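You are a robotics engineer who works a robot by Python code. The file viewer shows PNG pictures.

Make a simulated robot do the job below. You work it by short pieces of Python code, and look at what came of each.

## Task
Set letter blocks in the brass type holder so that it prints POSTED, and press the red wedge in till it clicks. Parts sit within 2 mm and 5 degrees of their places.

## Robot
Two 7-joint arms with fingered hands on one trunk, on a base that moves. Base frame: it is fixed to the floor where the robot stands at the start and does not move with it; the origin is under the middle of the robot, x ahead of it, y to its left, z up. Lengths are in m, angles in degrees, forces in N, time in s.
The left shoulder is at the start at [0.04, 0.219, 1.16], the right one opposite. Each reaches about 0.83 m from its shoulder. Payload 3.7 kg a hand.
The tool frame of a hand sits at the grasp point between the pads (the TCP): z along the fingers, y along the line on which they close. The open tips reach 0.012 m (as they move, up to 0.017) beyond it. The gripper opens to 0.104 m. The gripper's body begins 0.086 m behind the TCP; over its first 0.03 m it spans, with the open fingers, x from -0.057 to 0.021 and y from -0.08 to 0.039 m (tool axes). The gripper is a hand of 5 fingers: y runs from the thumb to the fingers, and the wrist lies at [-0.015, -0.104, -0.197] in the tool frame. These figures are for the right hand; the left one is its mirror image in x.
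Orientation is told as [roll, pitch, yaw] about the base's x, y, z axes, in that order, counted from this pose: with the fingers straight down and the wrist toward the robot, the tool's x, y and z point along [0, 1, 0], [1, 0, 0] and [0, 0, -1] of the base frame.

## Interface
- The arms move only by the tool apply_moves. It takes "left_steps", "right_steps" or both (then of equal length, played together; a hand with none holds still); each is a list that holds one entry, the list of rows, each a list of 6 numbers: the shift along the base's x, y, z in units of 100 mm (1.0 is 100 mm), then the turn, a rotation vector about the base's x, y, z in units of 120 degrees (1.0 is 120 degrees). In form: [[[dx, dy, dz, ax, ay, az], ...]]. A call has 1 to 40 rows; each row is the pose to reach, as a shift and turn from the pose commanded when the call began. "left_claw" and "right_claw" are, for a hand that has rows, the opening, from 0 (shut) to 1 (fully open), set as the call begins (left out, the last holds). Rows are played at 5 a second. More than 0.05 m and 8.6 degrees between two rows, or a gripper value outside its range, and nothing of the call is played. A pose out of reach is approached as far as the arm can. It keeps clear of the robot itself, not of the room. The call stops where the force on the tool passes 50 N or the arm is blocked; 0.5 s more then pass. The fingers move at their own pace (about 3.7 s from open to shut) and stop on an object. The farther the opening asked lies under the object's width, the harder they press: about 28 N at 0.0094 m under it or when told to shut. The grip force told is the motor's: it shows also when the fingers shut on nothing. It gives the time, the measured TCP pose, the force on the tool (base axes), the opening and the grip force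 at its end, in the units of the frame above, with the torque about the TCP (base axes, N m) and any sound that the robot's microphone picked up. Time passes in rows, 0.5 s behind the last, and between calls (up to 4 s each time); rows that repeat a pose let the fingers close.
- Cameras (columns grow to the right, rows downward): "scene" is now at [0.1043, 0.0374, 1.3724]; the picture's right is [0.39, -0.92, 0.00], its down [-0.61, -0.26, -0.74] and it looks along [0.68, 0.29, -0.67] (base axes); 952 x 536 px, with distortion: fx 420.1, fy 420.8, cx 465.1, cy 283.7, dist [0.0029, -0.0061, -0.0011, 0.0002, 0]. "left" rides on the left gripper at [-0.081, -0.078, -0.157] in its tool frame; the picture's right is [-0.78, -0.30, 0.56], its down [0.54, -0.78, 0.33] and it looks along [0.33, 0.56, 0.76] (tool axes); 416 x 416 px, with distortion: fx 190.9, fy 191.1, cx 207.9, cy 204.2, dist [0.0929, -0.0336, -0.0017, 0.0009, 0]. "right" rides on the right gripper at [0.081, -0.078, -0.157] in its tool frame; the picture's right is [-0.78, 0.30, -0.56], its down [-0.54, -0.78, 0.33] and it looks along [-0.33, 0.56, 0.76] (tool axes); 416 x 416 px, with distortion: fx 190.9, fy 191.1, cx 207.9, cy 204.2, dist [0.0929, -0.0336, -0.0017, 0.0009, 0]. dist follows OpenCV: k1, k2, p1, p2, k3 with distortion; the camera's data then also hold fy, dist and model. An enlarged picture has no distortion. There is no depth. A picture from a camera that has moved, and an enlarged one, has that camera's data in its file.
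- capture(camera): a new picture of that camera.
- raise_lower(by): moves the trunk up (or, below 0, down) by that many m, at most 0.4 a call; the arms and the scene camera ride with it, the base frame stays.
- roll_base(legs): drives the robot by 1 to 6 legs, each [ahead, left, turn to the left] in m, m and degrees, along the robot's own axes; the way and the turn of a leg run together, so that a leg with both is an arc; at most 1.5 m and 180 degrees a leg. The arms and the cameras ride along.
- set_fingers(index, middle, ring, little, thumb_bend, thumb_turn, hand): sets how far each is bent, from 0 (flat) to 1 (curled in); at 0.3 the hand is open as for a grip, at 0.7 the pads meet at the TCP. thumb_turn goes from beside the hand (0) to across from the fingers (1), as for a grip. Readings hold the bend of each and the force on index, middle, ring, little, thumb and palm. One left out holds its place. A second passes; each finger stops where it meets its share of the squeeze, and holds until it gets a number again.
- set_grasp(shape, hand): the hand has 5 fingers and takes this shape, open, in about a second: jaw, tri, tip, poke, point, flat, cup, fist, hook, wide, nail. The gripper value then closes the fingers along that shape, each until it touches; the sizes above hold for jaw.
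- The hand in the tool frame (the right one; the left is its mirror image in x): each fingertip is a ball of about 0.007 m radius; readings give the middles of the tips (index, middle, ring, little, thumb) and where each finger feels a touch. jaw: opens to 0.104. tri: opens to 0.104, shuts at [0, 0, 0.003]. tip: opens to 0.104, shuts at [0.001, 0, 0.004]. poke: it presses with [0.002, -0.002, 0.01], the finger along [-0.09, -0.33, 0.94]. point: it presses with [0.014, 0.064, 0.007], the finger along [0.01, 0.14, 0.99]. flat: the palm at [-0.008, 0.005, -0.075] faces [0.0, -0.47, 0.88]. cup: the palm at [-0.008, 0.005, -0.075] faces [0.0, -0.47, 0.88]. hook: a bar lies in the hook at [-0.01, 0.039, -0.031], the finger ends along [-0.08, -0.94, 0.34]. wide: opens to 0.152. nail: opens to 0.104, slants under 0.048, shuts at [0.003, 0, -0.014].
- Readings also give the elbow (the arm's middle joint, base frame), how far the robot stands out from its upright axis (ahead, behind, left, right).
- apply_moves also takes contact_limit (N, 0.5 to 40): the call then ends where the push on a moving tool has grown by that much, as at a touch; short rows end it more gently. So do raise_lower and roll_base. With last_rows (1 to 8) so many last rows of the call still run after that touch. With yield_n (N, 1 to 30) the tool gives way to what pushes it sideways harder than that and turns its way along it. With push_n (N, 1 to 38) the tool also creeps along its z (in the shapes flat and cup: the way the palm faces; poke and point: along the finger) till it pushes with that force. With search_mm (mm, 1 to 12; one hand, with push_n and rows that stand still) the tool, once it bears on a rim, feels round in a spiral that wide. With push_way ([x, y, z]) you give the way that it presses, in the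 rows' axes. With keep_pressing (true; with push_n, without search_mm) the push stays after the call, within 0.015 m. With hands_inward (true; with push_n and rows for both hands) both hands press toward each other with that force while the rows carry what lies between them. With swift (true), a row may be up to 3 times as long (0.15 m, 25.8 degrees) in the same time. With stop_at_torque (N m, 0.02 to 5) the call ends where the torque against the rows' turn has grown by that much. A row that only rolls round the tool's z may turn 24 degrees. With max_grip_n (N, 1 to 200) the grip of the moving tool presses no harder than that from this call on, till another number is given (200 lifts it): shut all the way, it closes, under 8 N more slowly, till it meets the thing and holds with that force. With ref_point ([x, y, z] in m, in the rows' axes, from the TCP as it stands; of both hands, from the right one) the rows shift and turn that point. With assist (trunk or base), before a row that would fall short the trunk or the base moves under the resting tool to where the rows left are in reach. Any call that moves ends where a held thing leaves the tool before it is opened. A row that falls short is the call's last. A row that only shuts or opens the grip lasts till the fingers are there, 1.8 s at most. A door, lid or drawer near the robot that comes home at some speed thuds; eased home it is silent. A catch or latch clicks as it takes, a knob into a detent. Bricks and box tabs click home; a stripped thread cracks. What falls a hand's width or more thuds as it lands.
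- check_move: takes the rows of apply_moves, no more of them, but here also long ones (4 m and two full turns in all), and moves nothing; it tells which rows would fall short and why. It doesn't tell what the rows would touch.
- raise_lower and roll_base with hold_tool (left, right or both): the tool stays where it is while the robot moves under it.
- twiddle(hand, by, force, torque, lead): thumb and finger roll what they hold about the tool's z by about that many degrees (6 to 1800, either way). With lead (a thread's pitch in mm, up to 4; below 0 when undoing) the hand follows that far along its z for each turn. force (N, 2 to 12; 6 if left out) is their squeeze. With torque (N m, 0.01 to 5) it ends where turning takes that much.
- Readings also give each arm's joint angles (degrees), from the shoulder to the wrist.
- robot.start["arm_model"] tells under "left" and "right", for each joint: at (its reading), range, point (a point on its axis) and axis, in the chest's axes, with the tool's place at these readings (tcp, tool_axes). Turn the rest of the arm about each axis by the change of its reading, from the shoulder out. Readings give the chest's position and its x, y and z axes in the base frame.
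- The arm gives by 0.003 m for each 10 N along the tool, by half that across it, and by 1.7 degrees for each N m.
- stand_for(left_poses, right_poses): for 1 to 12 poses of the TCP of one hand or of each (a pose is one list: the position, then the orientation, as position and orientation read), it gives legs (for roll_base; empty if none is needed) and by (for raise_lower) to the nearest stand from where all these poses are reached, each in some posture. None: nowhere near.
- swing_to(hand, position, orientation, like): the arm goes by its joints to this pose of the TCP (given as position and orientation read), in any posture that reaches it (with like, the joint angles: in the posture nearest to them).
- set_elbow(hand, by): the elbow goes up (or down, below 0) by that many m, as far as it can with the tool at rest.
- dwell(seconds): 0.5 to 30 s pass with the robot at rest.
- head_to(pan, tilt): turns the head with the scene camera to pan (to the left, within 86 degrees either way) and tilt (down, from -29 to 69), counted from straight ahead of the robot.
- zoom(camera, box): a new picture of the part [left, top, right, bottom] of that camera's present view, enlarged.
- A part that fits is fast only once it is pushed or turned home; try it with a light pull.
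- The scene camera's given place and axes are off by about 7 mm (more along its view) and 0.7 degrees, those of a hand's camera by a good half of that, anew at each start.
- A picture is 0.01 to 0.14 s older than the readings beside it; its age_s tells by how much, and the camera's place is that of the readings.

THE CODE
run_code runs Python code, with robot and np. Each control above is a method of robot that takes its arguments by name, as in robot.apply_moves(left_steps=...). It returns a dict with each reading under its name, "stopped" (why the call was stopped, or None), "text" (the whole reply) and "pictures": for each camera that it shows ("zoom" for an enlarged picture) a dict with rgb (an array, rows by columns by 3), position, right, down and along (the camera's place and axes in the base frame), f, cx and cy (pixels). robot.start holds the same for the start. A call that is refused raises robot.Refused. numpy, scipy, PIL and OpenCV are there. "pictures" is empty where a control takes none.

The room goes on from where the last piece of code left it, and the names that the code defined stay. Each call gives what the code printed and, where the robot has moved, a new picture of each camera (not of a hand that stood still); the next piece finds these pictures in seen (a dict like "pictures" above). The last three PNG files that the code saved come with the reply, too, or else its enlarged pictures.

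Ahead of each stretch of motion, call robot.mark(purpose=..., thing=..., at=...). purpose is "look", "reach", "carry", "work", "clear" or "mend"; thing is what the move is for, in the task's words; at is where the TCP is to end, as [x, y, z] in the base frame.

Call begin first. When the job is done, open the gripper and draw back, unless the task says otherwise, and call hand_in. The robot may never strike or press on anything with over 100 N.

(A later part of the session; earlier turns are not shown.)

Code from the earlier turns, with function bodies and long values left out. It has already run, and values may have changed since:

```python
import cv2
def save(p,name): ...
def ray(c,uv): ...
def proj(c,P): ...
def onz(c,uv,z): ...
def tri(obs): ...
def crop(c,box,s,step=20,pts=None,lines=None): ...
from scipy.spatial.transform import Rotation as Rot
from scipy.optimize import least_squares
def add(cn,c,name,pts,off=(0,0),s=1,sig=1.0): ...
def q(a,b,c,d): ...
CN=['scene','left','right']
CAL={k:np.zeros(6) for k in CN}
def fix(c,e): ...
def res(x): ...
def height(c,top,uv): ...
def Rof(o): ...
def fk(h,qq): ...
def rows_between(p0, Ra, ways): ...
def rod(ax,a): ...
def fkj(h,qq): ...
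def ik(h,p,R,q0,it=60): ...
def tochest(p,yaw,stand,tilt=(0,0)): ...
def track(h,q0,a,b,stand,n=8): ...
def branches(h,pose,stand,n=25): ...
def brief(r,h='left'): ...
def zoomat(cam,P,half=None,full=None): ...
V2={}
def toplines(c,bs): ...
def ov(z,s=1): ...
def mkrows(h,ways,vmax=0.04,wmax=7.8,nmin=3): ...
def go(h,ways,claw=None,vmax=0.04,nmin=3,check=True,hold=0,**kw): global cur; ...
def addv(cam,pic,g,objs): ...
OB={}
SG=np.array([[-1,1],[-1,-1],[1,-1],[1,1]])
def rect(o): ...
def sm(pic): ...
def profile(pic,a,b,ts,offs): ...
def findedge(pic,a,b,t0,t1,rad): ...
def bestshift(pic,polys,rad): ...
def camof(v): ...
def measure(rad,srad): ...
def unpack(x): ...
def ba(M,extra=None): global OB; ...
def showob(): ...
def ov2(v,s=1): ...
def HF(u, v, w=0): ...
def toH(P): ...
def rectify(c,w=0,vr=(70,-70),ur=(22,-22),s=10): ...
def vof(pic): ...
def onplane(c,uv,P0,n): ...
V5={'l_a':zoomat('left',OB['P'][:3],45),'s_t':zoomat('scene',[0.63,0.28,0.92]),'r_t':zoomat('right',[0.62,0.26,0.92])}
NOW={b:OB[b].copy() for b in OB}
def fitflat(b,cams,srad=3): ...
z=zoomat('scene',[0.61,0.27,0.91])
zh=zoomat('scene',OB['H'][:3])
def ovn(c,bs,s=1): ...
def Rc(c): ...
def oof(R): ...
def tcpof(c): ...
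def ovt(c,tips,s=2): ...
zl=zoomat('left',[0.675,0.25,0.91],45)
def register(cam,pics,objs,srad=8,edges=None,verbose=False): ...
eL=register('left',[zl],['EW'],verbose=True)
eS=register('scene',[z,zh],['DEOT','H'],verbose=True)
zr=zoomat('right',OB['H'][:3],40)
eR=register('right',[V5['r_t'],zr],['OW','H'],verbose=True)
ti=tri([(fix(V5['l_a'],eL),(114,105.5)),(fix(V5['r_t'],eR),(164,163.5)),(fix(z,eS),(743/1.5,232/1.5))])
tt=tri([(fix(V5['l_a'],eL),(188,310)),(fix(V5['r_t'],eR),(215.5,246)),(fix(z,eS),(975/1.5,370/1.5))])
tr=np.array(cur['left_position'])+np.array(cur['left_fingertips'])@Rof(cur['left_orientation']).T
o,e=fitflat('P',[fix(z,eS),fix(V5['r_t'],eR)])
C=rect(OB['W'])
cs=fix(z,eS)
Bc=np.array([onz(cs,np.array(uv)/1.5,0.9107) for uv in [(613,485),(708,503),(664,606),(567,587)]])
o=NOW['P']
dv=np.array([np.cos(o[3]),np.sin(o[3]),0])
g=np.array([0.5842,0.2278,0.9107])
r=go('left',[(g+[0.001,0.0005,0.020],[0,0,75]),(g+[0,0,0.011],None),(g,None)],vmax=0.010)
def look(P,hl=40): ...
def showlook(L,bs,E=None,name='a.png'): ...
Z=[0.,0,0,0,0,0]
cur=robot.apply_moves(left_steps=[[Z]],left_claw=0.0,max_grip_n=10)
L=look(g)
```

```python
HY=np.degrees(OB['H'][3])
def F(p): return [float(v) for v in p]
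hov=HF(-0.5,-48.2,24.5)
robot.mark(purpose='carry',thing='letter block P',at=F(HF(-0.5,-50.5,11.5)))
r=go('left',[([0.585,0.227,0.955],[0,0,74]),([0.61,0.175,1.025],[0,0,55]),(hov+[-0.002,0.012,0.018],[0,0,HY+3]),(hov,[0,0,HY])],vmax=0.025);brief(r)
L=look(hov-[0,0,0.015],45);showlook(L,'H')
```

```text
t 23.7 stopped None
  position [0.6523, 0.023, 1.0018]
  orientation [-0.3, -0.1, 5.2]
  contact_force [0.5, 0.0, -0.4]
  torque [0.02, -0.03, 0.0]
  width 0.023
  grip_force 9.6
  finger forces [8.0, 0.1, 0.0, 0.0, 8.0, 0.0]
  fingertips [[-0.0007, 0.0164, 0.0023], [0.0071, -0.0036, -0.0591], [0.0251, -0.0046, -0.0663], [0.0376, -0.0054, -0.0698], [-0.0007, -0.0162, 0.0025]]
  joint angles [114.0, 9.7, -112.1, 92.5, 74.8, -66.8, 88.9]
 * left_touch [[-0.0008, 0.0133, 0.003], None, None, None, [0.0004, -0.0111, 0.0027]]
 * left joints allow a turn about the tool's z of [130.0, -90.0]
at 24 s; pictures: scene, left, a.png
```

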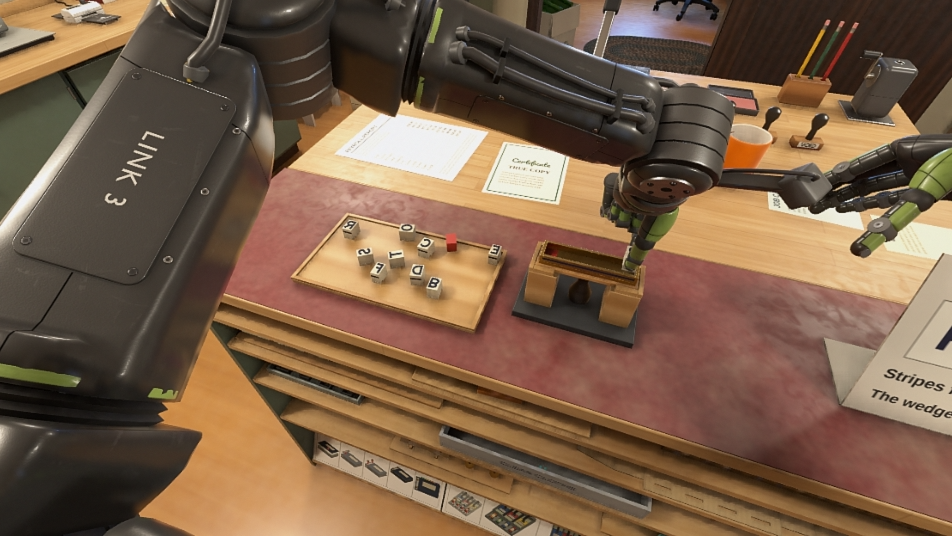

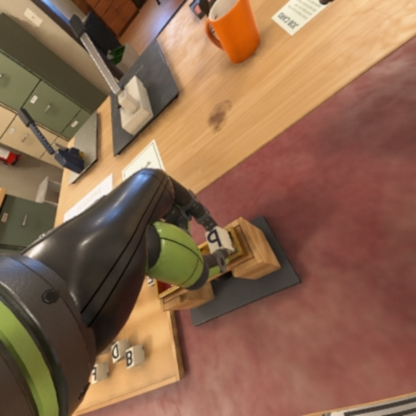

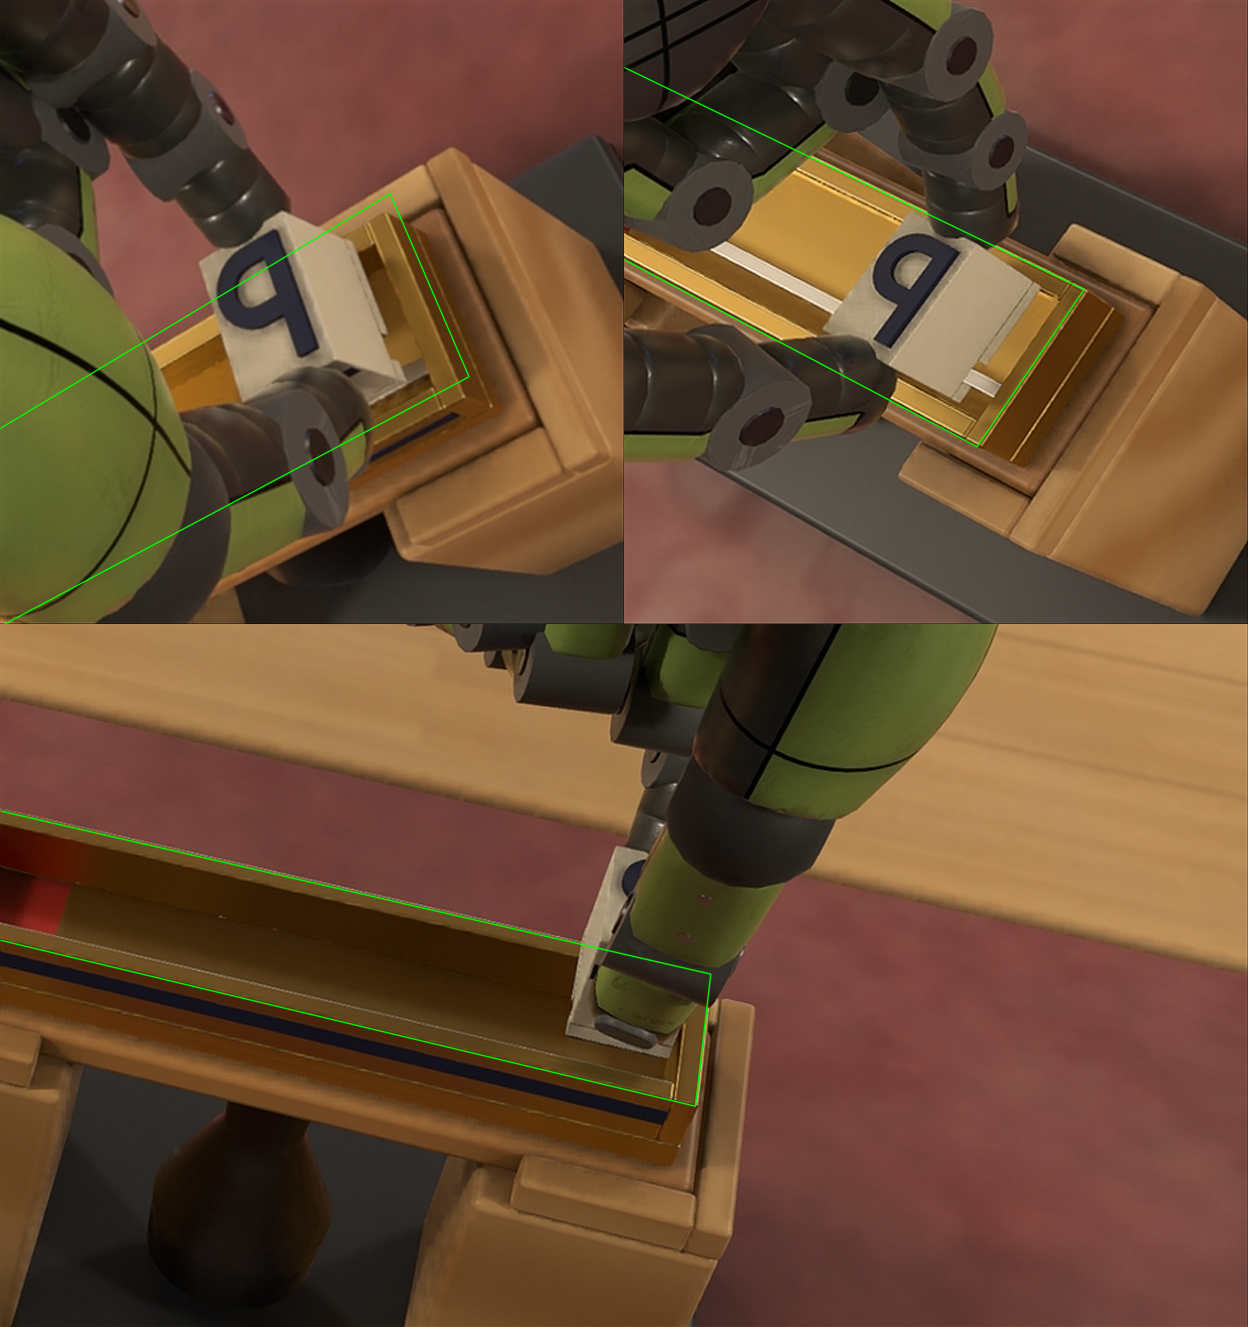

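```python
WID=dict(P=16,O=19,S=15,T=17,E=15,D=18,W=16);HGT={b:21.0 for b in 'POSTED'};HGT['W']=17.1
def boxH(b,x):
    Lc=np.array([[sx*12,sy*WID[b]/2,-k*HGT[b]] for k in(0,1) for sx,sy in SG])
    return x[:3]+Rot.from_rotvec(np.radians(x[3:])).apply(Lc)
def H2W(Q): Q=np.atleast_2d(Q);return HF(Q[:,0],Q[:,1],Q[:,2])
FACES=[(0,1,2,3),(4,7,6,5),(0,4,5,1),(1,5,6,2),(2,6,7,3),(3,7,4,0)]
def visedges(C,cp):
    cen=C.mean(0);E=set()
    for f in FACES:
        m=C[list(f)].mean(0);n=m-cen;n/=np.linalg.norm(n);d=cp-m
        if n@d/np.linalg.norm(d)>0.0:
            for i in range(4): E.add(tuple(sorted((f[i],f[(i+1)%4]))))
    return sorted(E)
def capsules(off=np.zeros(3)):
    p=np.array(cur['left_position'])+off;R=Rof(cur['left_orientation']);t=np.array(cur['left_fingertips']);i,th=t[0],t[4]
    Cs=[(i,i+[0,.007,-.016],.008),(i+[0,.007,-.016],i+[0,.016,-.04],.010),(i+[0,.016,-.04],[0,.02,-.09],.012),
        (th,th+[0,-.007,-.016],.0085),(th+[0,-.007,-.016],th+[0,-.016,-.045],.0115),(th+[0,-.016,-.055],[0,-.035,-.1],.021),
        ([.012,.012,-.038],[.04,.008,-.052],.012),([.012,.03,-.045],[.04,.025,-.06],.012),([.01,-.003,-.055],[.04,-.005,-.07],.01),([.015,-.02,-.11],[.015,-.1,-.19],.04)]
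    return [(p+R@np.array(a),p+R@np.array(b),r) for a,b,r in Cs]
def hidden(P,cp,caps,boxes=(),walls=False):
    d=cp-P;d/=np.linalg.norm(d);Q=P+np.r_[np.arange(0.0006,0.03,0.0006),np.arange(0.03,0.16,0.003)][:,None]*d
    for a,b,r in caps:
        t=np.clip((Q-a)@(b-a)/((b-a)@(b-a)),0,1)
        if np.linalg.norm(Q-a-t[:,None]*(b-a),axis=1).min()<r: return True
    Qh=toH(Q)
    for b,x in boxes:
        l=Rot.from_rotvec(np.radians(x[3:])).inv().apply(Qh-x[:3])
        if ((abs(l[:,0])<12.3)&(abs(l[:,1])<WID[b]/2+.3)&(l[:,2]<0.5)&(l[:,2]>-HGT[b])).any(): return True
    if walls and ((Qh[:,2]<0.4)&((abs(Qh[:,0])>12.4)|(abs(Qh[:,1])>59.2))).any(): return True
    return False
HE=[((-16.2,63.25,0),(-16.2,-63.25,0)),((-16.2,-63.25,0),(16.2,-63.25,0)),((16.2,-63.25,0),(16.2,63.25,0)),((16.2,63.25,0),(-16.2,63.25,0))]
SET={}
def segs(A,B,ln):
    n=max(1,int(round(np.linalg.norm(B-A)/ln)));t=np.linspace(.04,.96,n+1);return list(zip(t[:-1],t[1:]))
def shiftsearch(pic,S,rad):
    if not S: return np.zeros(2)
    im=sm(pic)
    if 'g' not in pic: pic['g']=np.gradient(im,axis=(0,1))
    gy,gx=pic['g'];P=[];N=[]
    for a,b in S:
        d=b-a;n=np.array([-d[1],d[0]])/np.linalg.norm(d)
        for t in (.1,.3,.5,.7,.9): P.append(a+t*d);N.append(n)
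    P=np.array(P);N=np.array(N);h,w=im.shape[:2]
    ok=(P[:,0]>rad+1)&(P[:,0]<w-rad-2)&(P[:,1]>rad+1)&(P[:,1]<h-rad-2);P=P[ok].round().astype(int);N=N[ok]
    best=max(((np.minimum(np.linalg.norm(gx[P[:,1]+j,P[:,0]+i]*N[:,:1]+gy[P[:,1]+j,P[:,0]+i]*N[:,1:],axis=1),25)**.7).sum(),i,j) for i in range(-rad,rad+1) for j in range(-rad,rad+1))
    return np.array(best[1:],float)
ERR={k:np.zeros(6) for k in CN}
PR2={'scene':np.array([.0005]*3+[np.radians(.08)]*3),'right':np.array([.001]*3+[np.radians(.12)]*3),'left':np.array([.002]*3+[np.radians(.25)]*3)}
def fitheld(L,b,x0,clicks=(),srad=(8,10),cams=CN,xprior=np.array([3,3,3,5,5,5.]),name='a.png',show=True):
    x=np.array(x0,float);E={k:ERR[k].copy() for k in cams};x00=x.copy()
    def solve(M,clicks):
        nonlocal x,E
        def res(v):
            C=H2W(boxH(b,v[:6]));r=[(v[:6]-x00)/xprior]
            for j,k in enumerate(cams):
                e=v[6+6*j:12+6*j]/1000;r.append(e/PR2[k]);c=fix(L[k],CAL[k]+e)
                for kk,idx,uv in clicks:
                    if kk==k: r.append(proj(c,C[idx] if isinstance(idx,int) else H2W(np.array(idx)))[0]-uv)
                m=M.get(k)
                if m:
                    A=np.array([C[t[0]] if isinstance(t[0],int) else t[0] for t in m]);B=np.array([C[t[1]] if isinstance(t[1],int) else t[1] for t in m]);U=np.array([t[2] for t in m])
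                    a=proj(c,A);d=proj(c,B)-a;u=U-a;q_=(d[:,0]*u[:,1]-d[:,1]*u[:,0])/np.linalg.norm(d,axis=1)/0.6
                    r.append(np.sign(q_)*np.sqrt(np.log1p(q_*q_)))
            return np.concatenate(r)
        S=least_squares(res,np.r_[x,np.concatenate([E[k]*1000 for k in cams])],max_nfev=30);x=S.x[:6];E={k:S.x[6+6*j:12+6*j]/1000 for j,k in enumerate(cams)};return S
    if clicks: solve({},clicks);srad=(0,0)
    caps=capsules();others=[(k,v) for k,v in SET.items() if k!=b]
    for it,rad in enumerate((3.5,2.5,2,1.8)):
        M={};DR={}
        for k in cams:
            c=fix(L[k],CAL[k]+E[k]);cp=c['position'];C=H2W(boxH(b,x));M[k]=[];DR[k]=[]
            for grp,sr in zip('HB',srad):
                items=[]
                for e in (HE if grp=='H' else visedges(C,cp)):
                    A,B=(H2W(np.array(e)) if grp=='H' else C[list(e)])
                    for t0,t1 in segs(A,B,0.005 if grp=='H' else 0.003):
                        P0_,P1_=A+t0*(B-A),A+t1*(B-A)
                        if any(hidden(P_,cp,caps,others+([(b,x)] if grp=='H' else []),grp=='B') for P_ in (P0_,P1_)): continue
                        items.append(((A,B) if grp=='H' else e,proj(c,[P0_,P1_])))
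                sh=shiftsearch(L[k],[p for _,p in items],sr) if it==0 and sr else 0
                for e,p in items:
                    DR[k].append(p);f=findedge(L[k],p[0]+sh,p[1]+sh,0,1,rad)
                    if f: M[k].append((e[0],e[1],f[0]))
        S=solve(M,())
    sd=np.sqrt(np.diag(np.linalg.inv(S.jac.T@S.jac)))[:6]
    ERR.update(E);Bx=boxH(b,x)
    print(b,'top',x[:3].round(2),'rot',x[3:].round(2),'sd',sd.round(2),'rms',np.sqrt(np.mean(S.fun**2)).round(2),'bottom',Bx[4:].mean(0).round(2),'tcp',toH(cur['left_position']).round(2))
    if show:
        ims=[]
        for k in cams:
            c=fix(L[k],CAL[k]+E[k]);u,v=proj(c,H2W(Bx.mean(0)))[0].astype(int);bx=(u-110,v-110,u+110,v+110)
            ims.append(np.vstack([crop(L[k],bx,2.5,20),crop(L[k],bx,2.5,0,lines=DR[k])]))
        save(np.hstack(ims),name)
    return x
x0=np.r_[toH(cur['left_position'])+[0.5,-0.5,0],0,0,0]
cl_=[('left',(16.2,-63.25,0),np.array([388,211])/1.5),('left',(-16.2,-63.25,0),np.array([468,397])/1.5),('left',2,np.array([282,211])/1.5),('left',3,np.array([199,262])/1.5),('left',1,np.array([338,358])/1.5),
 ('right',2,np.array([969-624,238])/1.5),('right',3,np.array([915-624,210])/1.5),('right',5,np.array([957-624,403])/1.5),('right',6,np.array([1040-624,281])/1.5),('right',(16.2,-63.25,0),np.array([1080-624,286])/1.5),('right',(-16.2,-63.25,0),np.array([973-624,442])/1.5),
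 ('scene',4,np.array([566,1034-624])/1.311),('scene',3,np.array([617,846-624])/1.311),('scene',(-16.2,-63.25,0),np.array([696,1106-624])/1.311)]
xP=fitheld(L,'P',x0,cl_);print({k:(v[:3]*1000,np.degrees(v[3:])) for k,v in ERR.items()})
```

```text
P top [  0.73 -48.75  24.94] rot [-1.37  0.01 -0.95] sd [0.08 0.09 0.1  0.23 0.28 0.24] rms 0.43 bottom [  0.72 -49.25   3.94] tcp [ -0.24 -46.43  22.97]
{'scene': (array([-0.2473,  0.2862, -0.189 ]), array([ 0.0149, -0.0288, -0.0187])), 'left': (array([ 1.2924, -2.4778, -0.0335]), array([ 0.1272, -0.2077,  0.0415])), 'right': (array([-0.1851, -0.5885, -0.833 ]), array([-0.0364, -0.0566, -0.0632]))}
at 24 s; pictures: a.png
```

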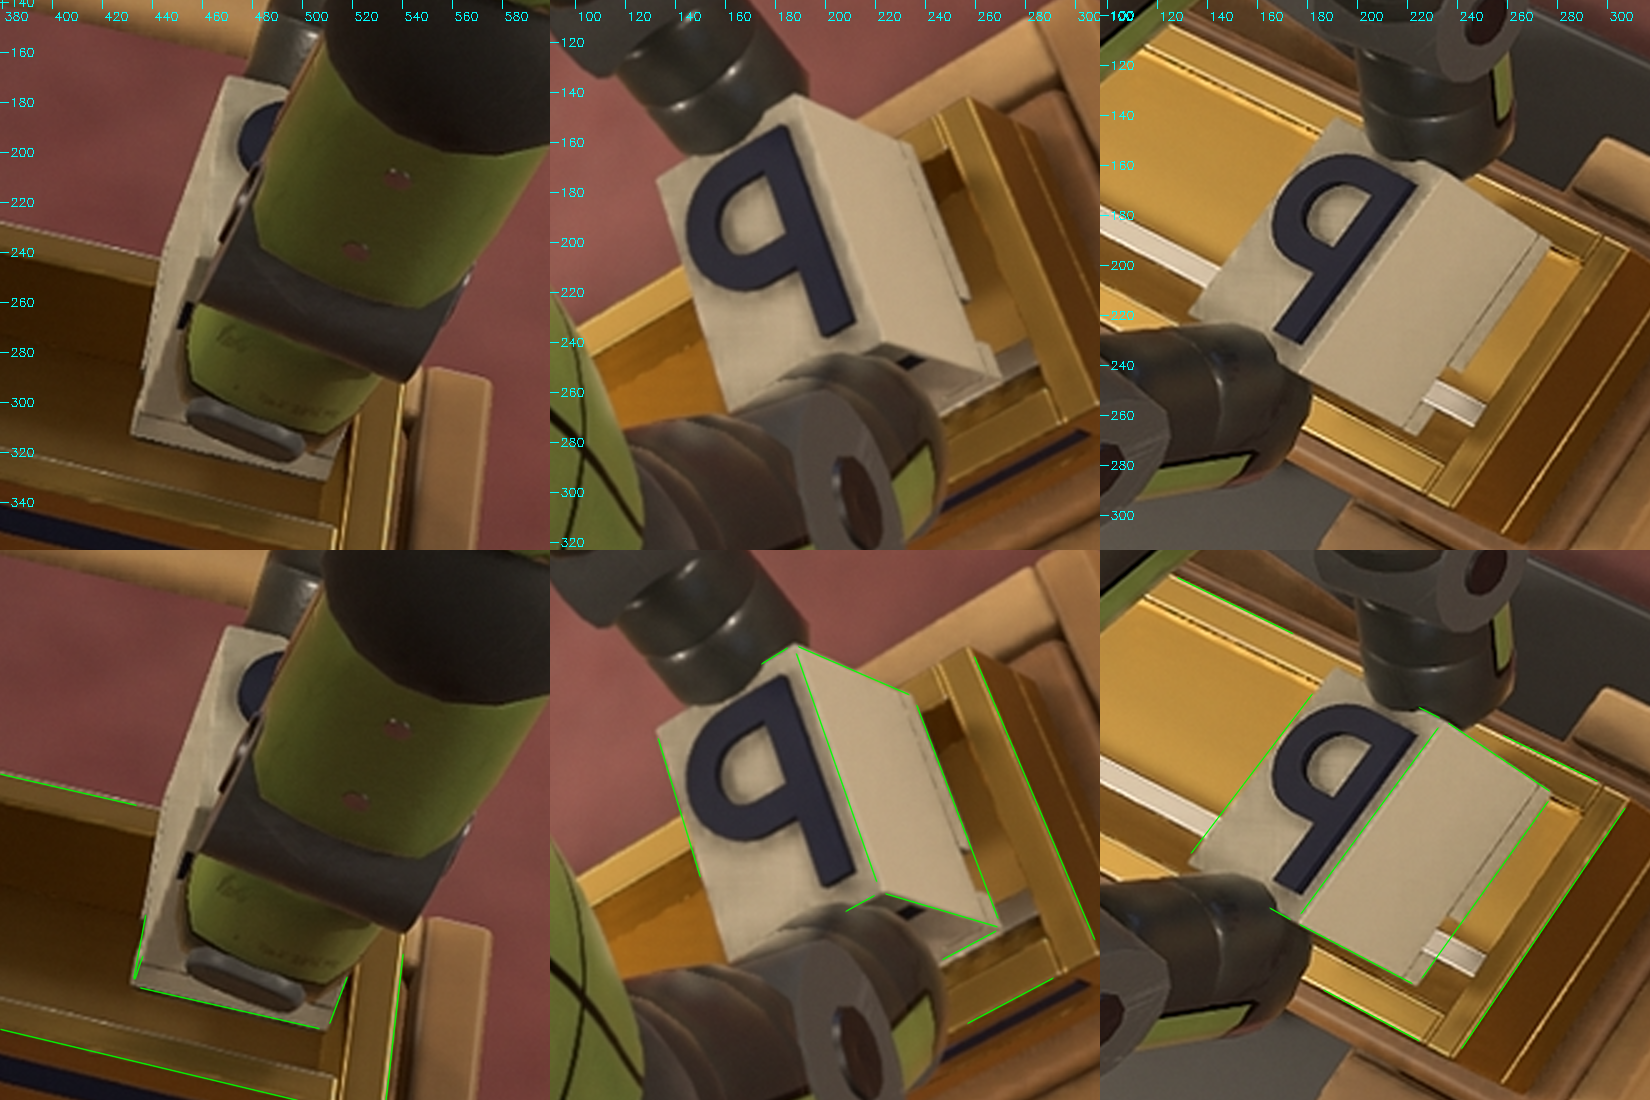

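```python
print({k:L[k]['position'] for k in L})
L=look(hov-[0,0,0.015],45);print({k:L[k]['position'] for k in L},robot.capture(camera='left')['text'])
xP=fitheld(L,'P',xP,srad=(4,4),show=False)
```

```text
{'left': array([ 0.5811, -0.0647,  1.1585]), 'right': array([ 0.659 , -0.1985,  1.2691]), 'scene': array([0.2203, 0.0415, 1.3638])}
{'left': array([ 0.5811, -0.0647,  1.1585]), 'right': array([ 0.659 , -0.1985,  1.2691]), 'scene': array([0.2203, 0.0415, 1.3638])} taken
P top [  0.73 -48.75  24.94] rot [-1.36 -0.   -0.96] sd [0.08 0.09 0.1  0.23 0.28 0.24] rms 0.43 bottom [  0.73 -49.25   3.95] tcp [ -0.24 -46.43  22.97]
at 24 s; pictures: 155_zoom.png, 157_zoom.png, 159_zoom.png
```

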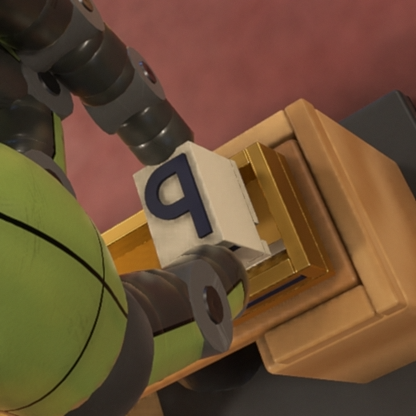

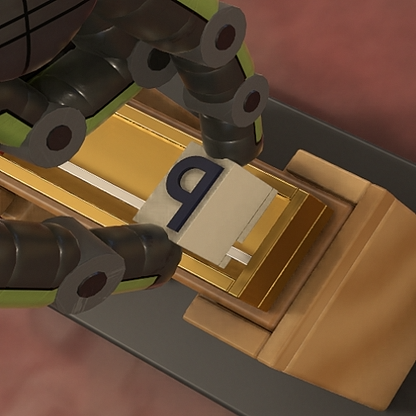

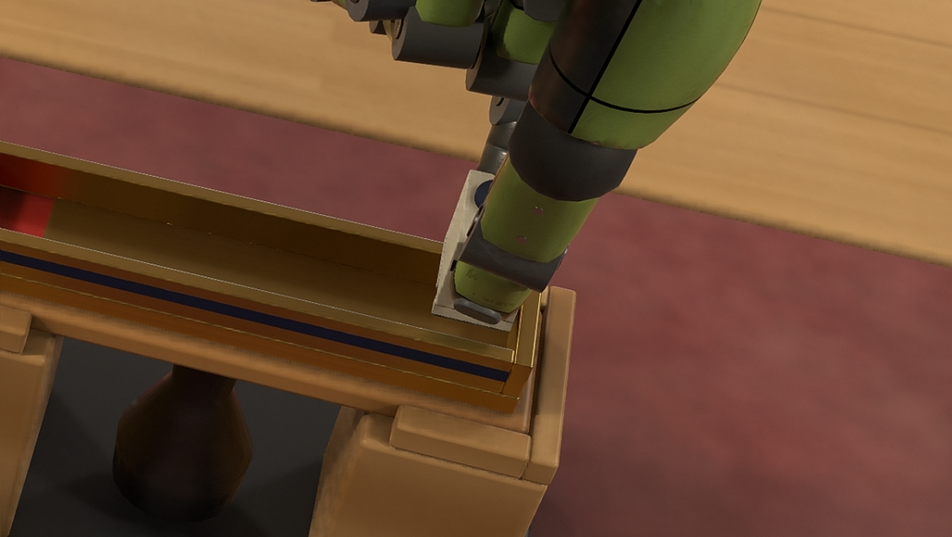

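```python
RH=rod([0,0,1],OB['H'][3])
def rel(steps,**kw):
    """steps: rows of (du,dv,dw mm, ru,rv,rw deg) in the holder frame, from the commanded pose"""
    global cur
    rows=[F(np.r_[RH@np.array(s[:3],float)/100,RH@np.array(s[3:] if len(s)>3 else [0,0,0],float)/120]) for s in steps]
    cur=robot.apply_moves(left_steps=[rows],**kw)
    print('t',cur['clock'],'stop',cur['stopped'],'tcpH',toH(cur['left_position']).round(1),cur['left_orientation'],'F',cur['left_contact_force'],cur.get('left_mean force'),'w',cur['left_width'],cur['left_finger forces'],[ (k,cur[k]) for k in cur if 'sound' in k or 'hear' in k])
    return cur
rel([(-0.5,0,-1,0.9,0,0.6),(-0.73,0,-2,1.37,0,0.95),(-0.73,0,-2.9,1.37,0,0.95)])
L=look(hov-[0,0,0.015],45);xP=fitheld(L,'P',np.array([0,-48.75,22,0,0,0.]),srad=(14,5))
```

```text
t 24.7 stop None tcpH [  0.2 -47.9  20.5] [1.2, 0.0, 6.4] F [-0.3, -0.4, -0.5] None w 0.0231 [7.9, 0.1, 0.0, 0.0, 8.2, 0.0] []
P top [  0.97 -49.25  22.75] rot [-0.07  0.29  0.18] sd [0.09 0.09 0.11 0.22 0.27 0.2 ] rms 0.59 bottom [  0.86 -49.27   1.75] tcp [  0.23 -47.88  20.47]
at 25 s; pictures: scene, a.png
```

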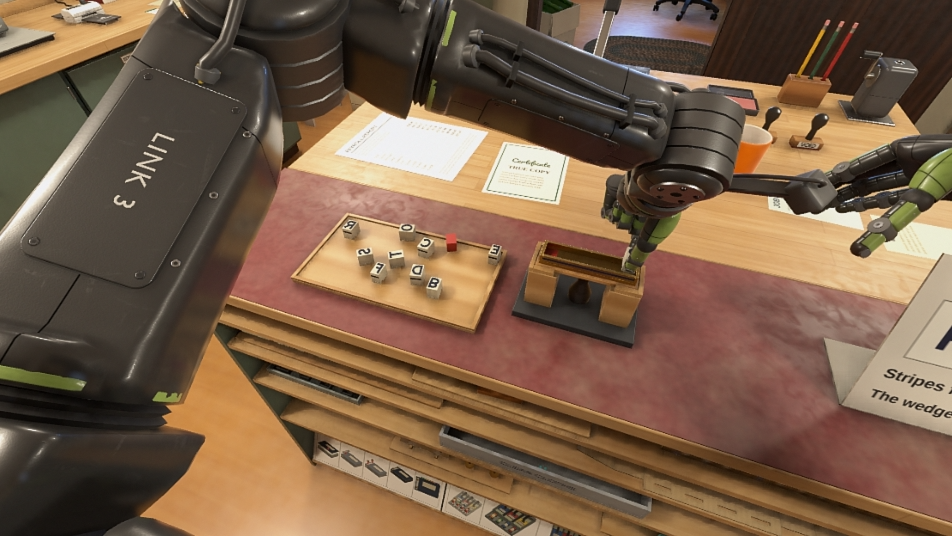

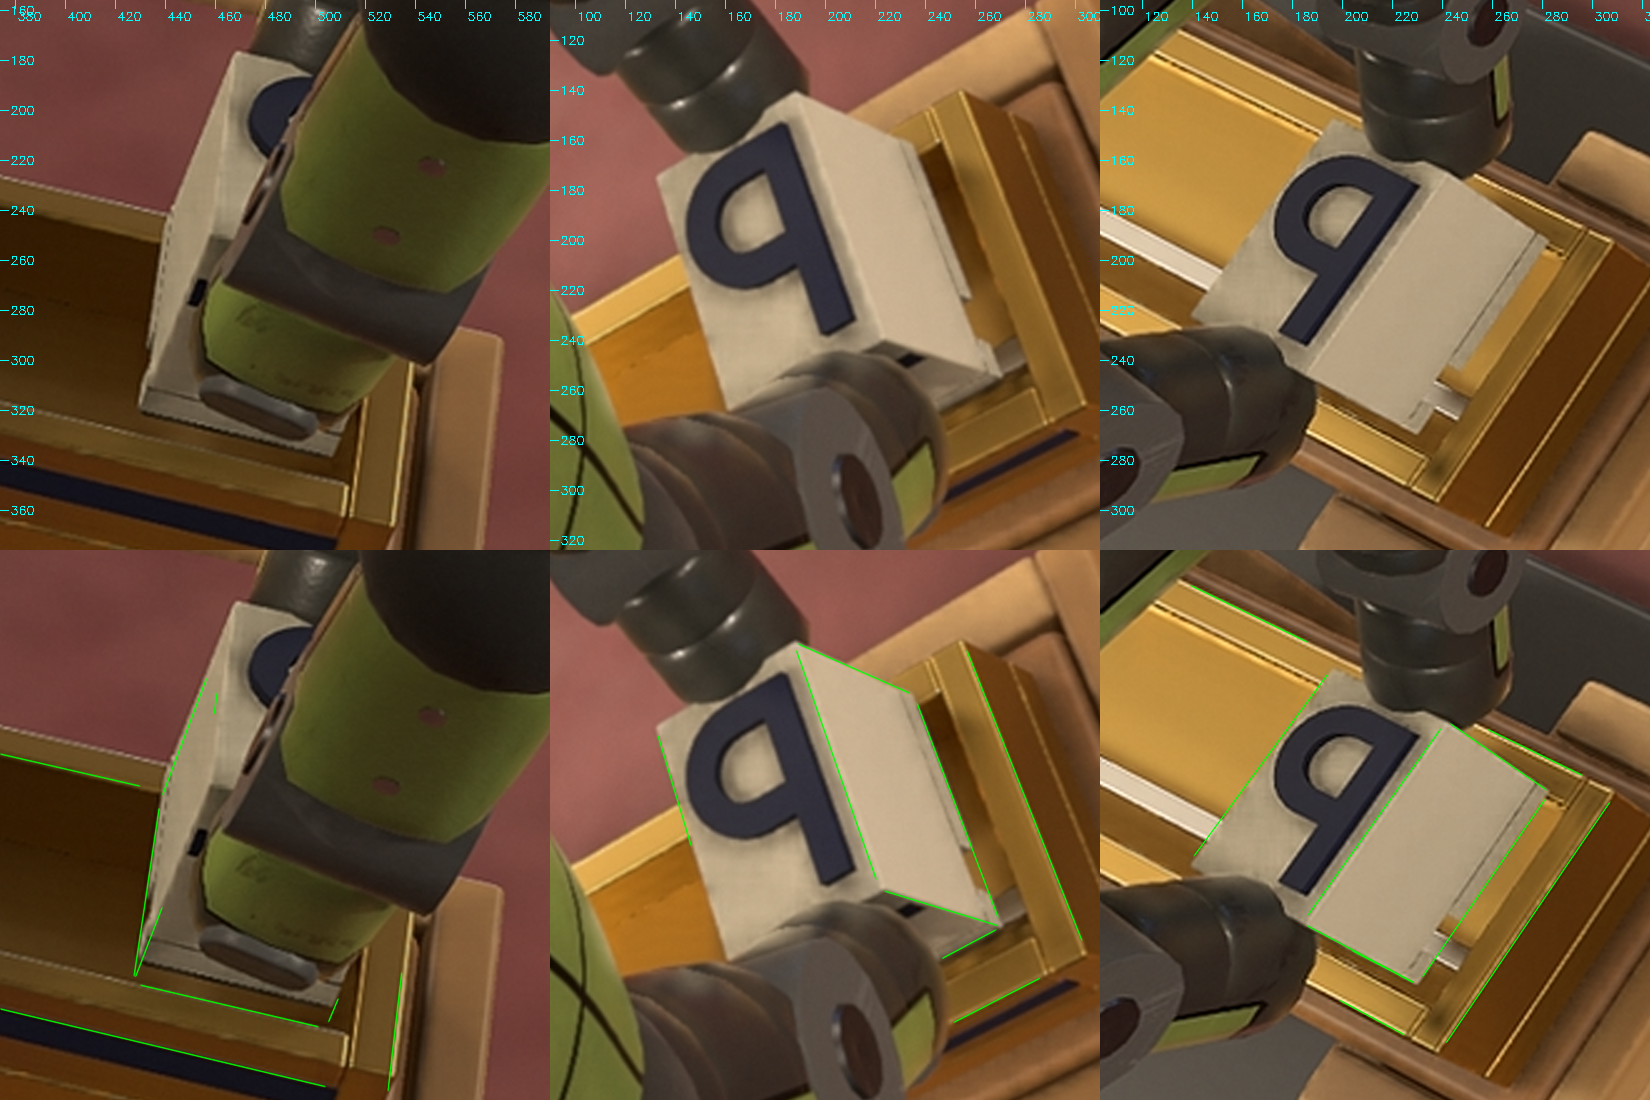

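```python
_ss=shiftsearch
def shiftsearch(pic,S,rad): return _ss(pic,S,min(rad,{'scene':4,'right':5,'left':20}[pic['cam']]) if rad>=12 else rad)
ERR['scene']=np.zeros(6)
Lold=L
xP=fitheld(L,'P',xP,srad=(12,5),show=False)
L=look(hov-[0,0,0.015],45);xP=fitheld(L,'P',xP,srad=(12,5));print({k:(v[:3]*1000,np.degrees(v[3:])) for k,v in ERR.items()});print(cur['left_joint angles'],cur['chest position'],cur['chest axes'],{k:L[k]['position']-Lold[k]['position'] for k in L})
```

```text
P top [  0.95 -49.24  22.61] rot [0.23 0.3  0.37] sd [0.09 0.09 0.11 0.19 0.27 0.2 ] rms 0.46 bottom [  0.84 -49.16   1.61] tcp [  0.23 -47.88  20.47]
P top [  0.95 -49.24  22.61] rot [0.23 0.3  0.37] sd [0.09 0.09 0.11 0.19 0.27 0.2 ] rms 0.46 bottom [  0.84 -49.16   1.61] tcp [  0.23 -47.88  20.47]
{'scene': (array([-0.2821,  0.3057, -0.1681]), array([ 0.0177, -0.0089, -0.016 ])), 'left': (array([ 2.021 , -1.8004,  2.595 ]), array([ 0.0324, -0.2883,  0.0581])), 'right': (array([-0.3106, -0.5935, -0.6459]), array([-0.0358, -0.072 , -0.0538]))}
[114.0, 8.2, -112.5, 91.5, 75.0, -68.4, 89.5] [0.1225, 0.0049, 1.1589] [[0.9962, 0.0871, -0.0027], [-0.0871, 0.9962, 0.0015], [0.0029, -0.0013, 1.0]] {'left': array([0., 0., 0.]), 'right': array([0., 0., 0.]), 'scene': array([0., 0., 0.])}
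at 25 s; pictures: a.png
```

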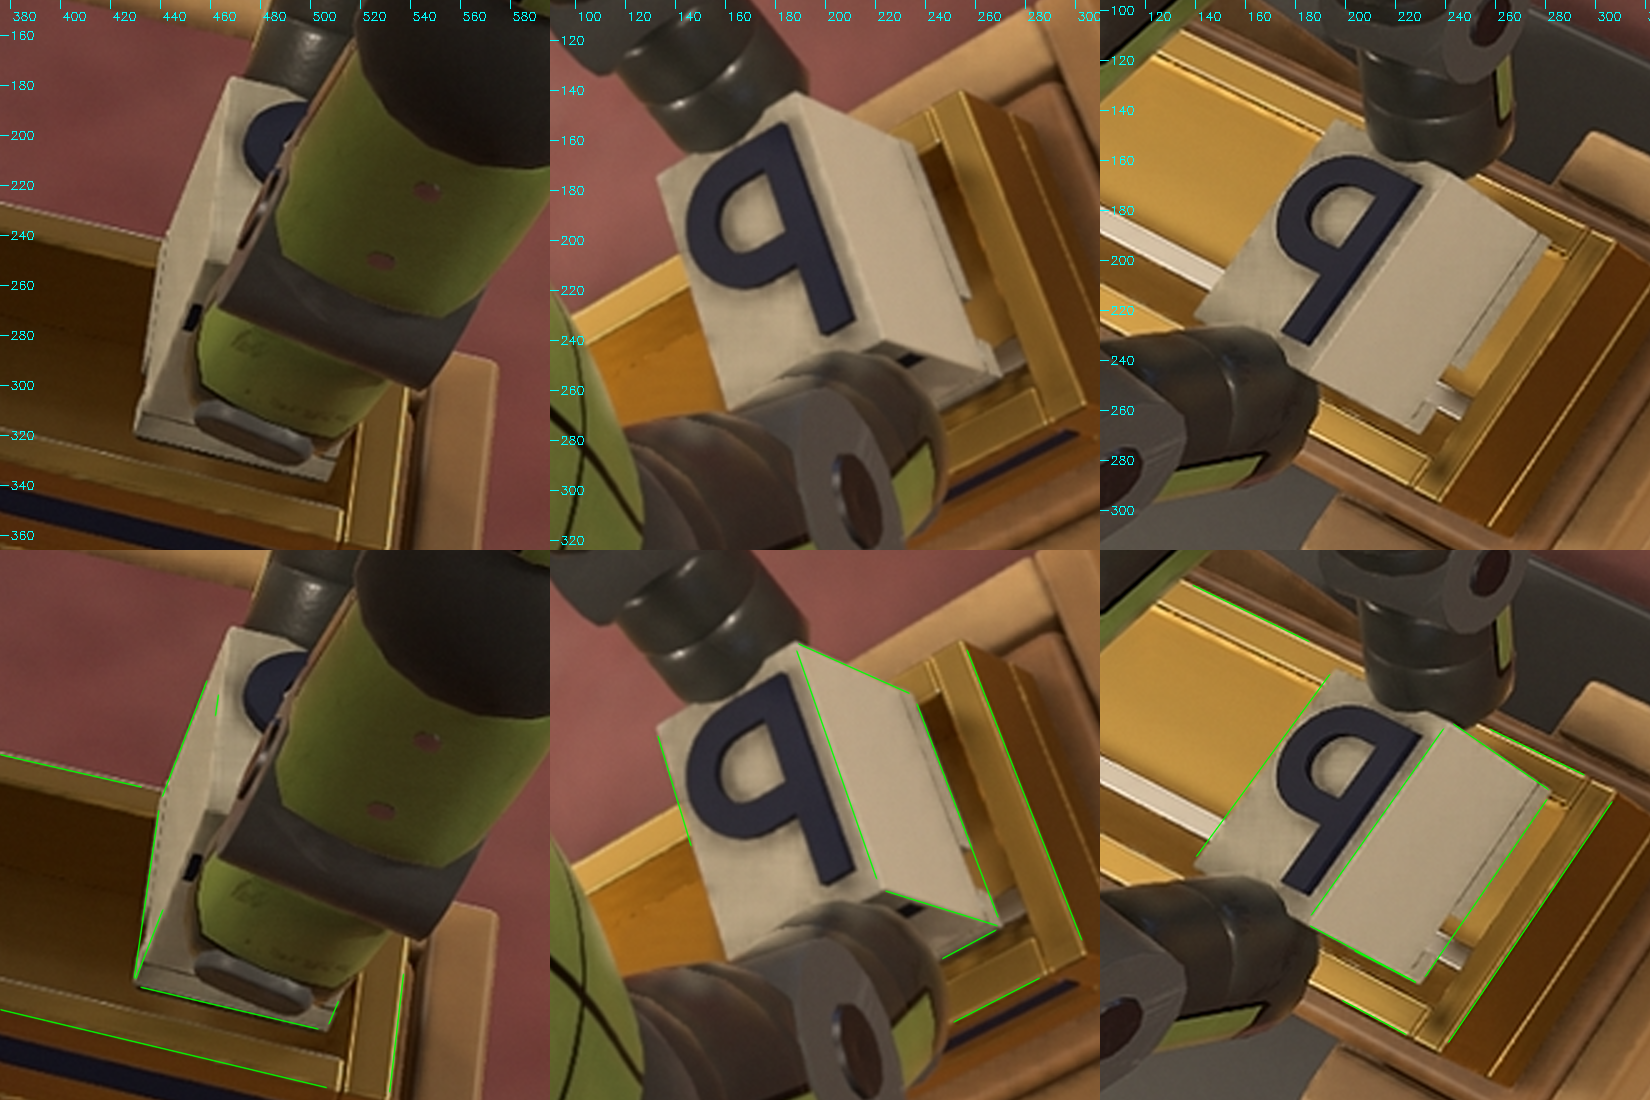

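```python
def see(b,x,**kw):
    global L
    L=look(H2W(np.array(x[:3])-[0,0,12])[0],45);return fitheld(L,b,np.array(x,float),srad=kw.pop('srad',(20,6)),**kw)
rel([(-0.85,0,-0.4),(-0.85,0,-0.8)])
xP=see('P',xP+[-0.6,0,-0.8,0,0,0]);print(cur['left_joint angles'])
```

```text
t 25.3 stop None tcpH [ -2.  -48.1  20.9] [1.2, 0.0, 6.4] F [0.1, -0.8, 0.4] None w 0.0231 [8.1, 0.1, 0.0, 0.0, 8.2, 0.0] []
P top [  0.29 -49.49  22.22] rot [0.28 0.05 0.4 ] sd [0.08 0.09 0.11 0.19 0.23 0.19] rms 0.45 bottom [  0.27 -49.38   1.22] tcp [ -1.99 -48.07  20.87]
[114.0, 8.2, -112.5, 91.7, 74.9, -68.4, 89.7]
at 25 s; pictures: scene, a.png
```

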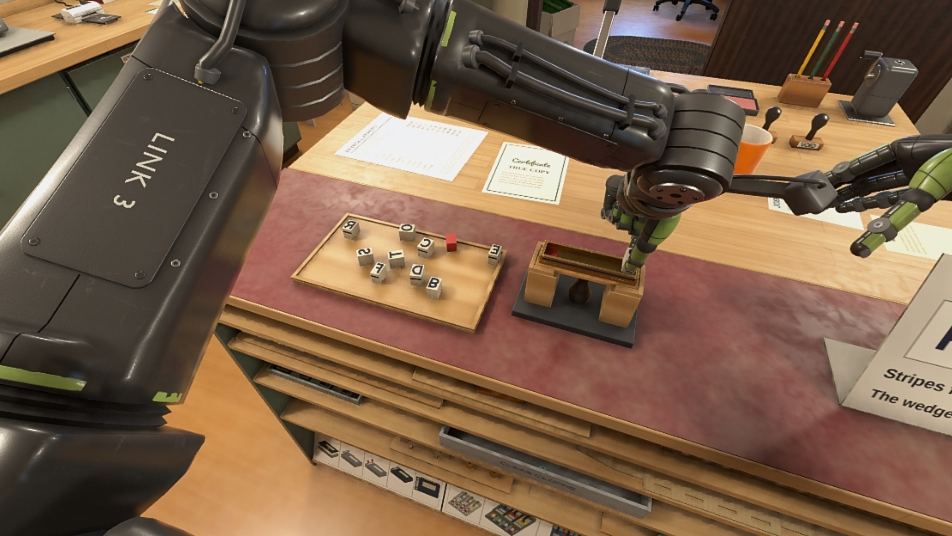

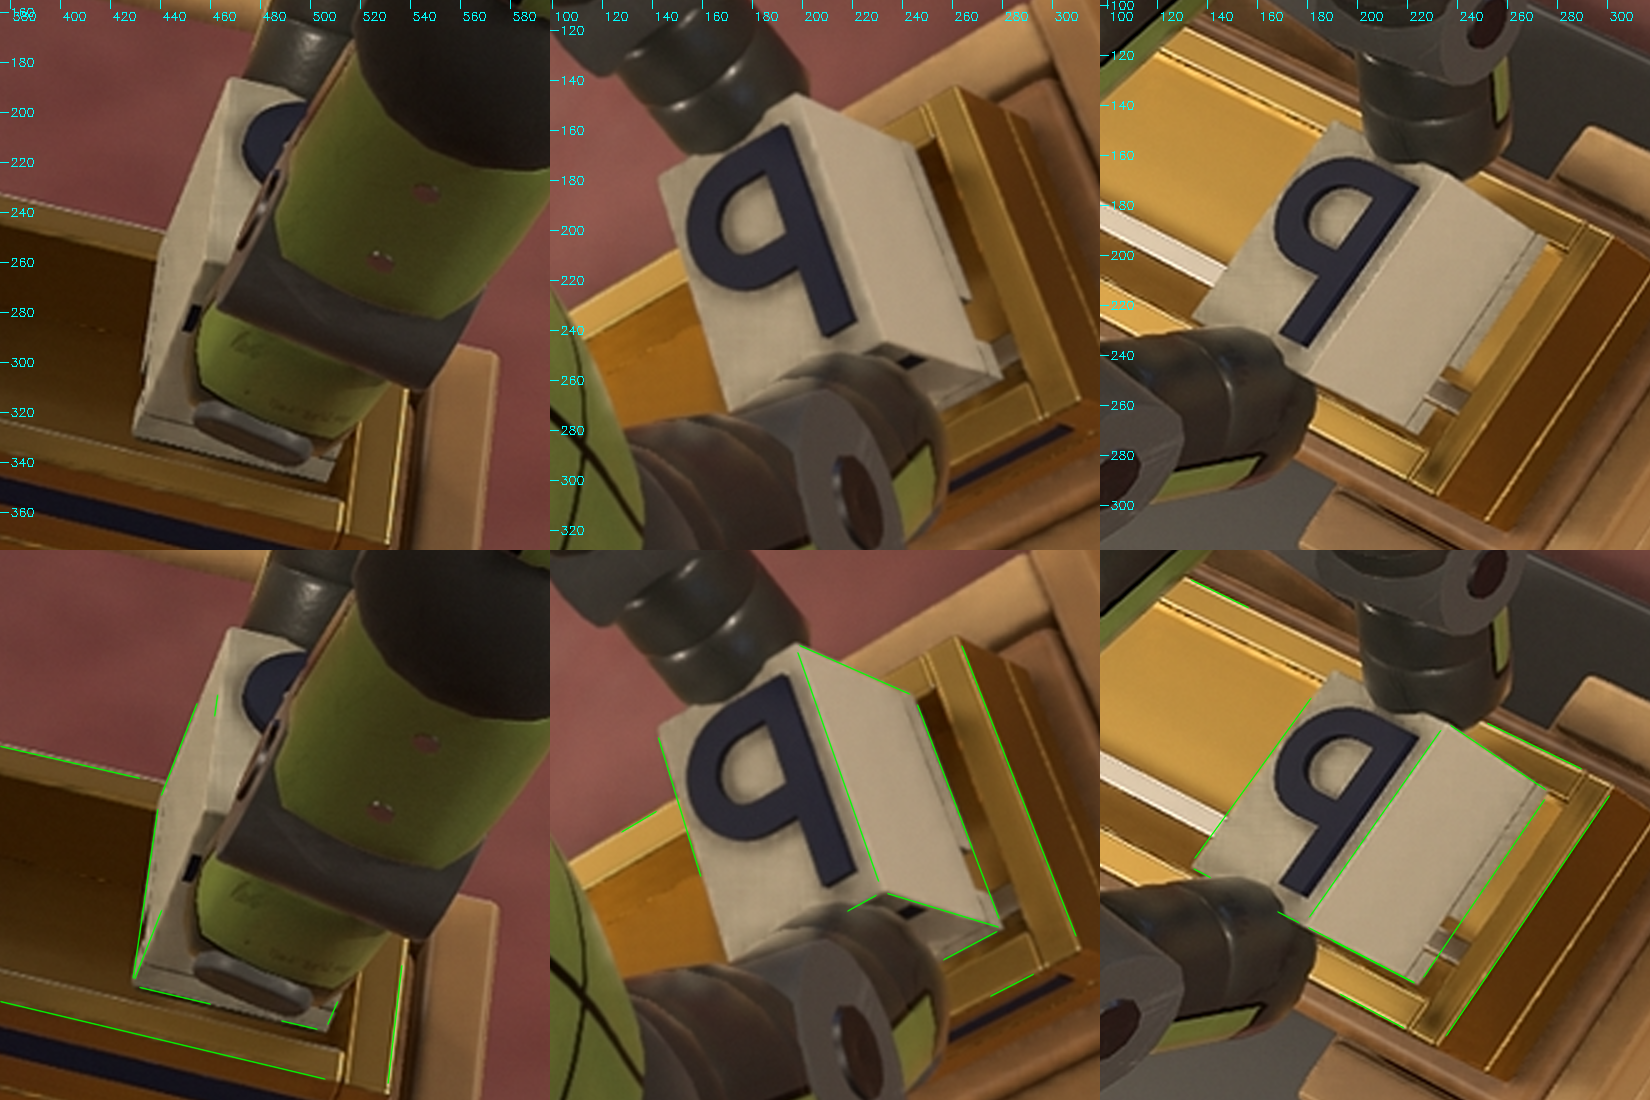

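```python
CMD=[HF(-1.22,-47.6,20.5),Rof([1.2,0,6.4])]
_rel=rel
def rel(steps,**kw):
    r=_rel(steps,**kw);s=np.r_[steps[-1],0,0,0][:6]
    if r['stopped'] is None: CMD[0]=CMD[0]+RH@s[:3]/1000;CMD[1]=Rot.from_rotvec(np.radians(RH@s[3:])).as_matrix()@CMD[1]
    else: CMD[0]=np.array(r['left_position']);CMD[1]=Rof(r['left_orientation']);print(r['text'][:500])
    return r
rel([(-0.3,0,-0.5),(-0.3,0,-1.2),(-0.3,0,-2.2),(-0.3,0,-3.7),(-0.3,-0.3,-5.5),(-0.3,-0.7,-7.3),(-0.3,-1.1,-8.8),(-0.3,-1.3,-9.8),(-0.3,-1.4,-10.4)],contact_limit=4)
xP=see('P',xP+[-0.3,-1.4,-10.4,0,0,0] if cur['stopped'] is None else xP+[0,0,-1,0,0,0])
```

```text
t 27.3 stop None tcpH [ -2.5 -49.2  11.6] [1.2, 0.0, 6.4] F [0.1, -0.1, 1.2] None w 0.0227 [9.0, 0.0, 0.0, 0.0, 8.7, 0.1] []
P top [ -0.11 -50.14  11.83] rot [-1.09 -0.42  0.92] sd [0.11 0.18 0.29 0.38 0.29 0.25] rms 0.43 bottom [  0.05 -50.54  -9.17] tcp [ -2.5  -49.23  11.57]
at 27 s; pictures: scene, left, a.png
```

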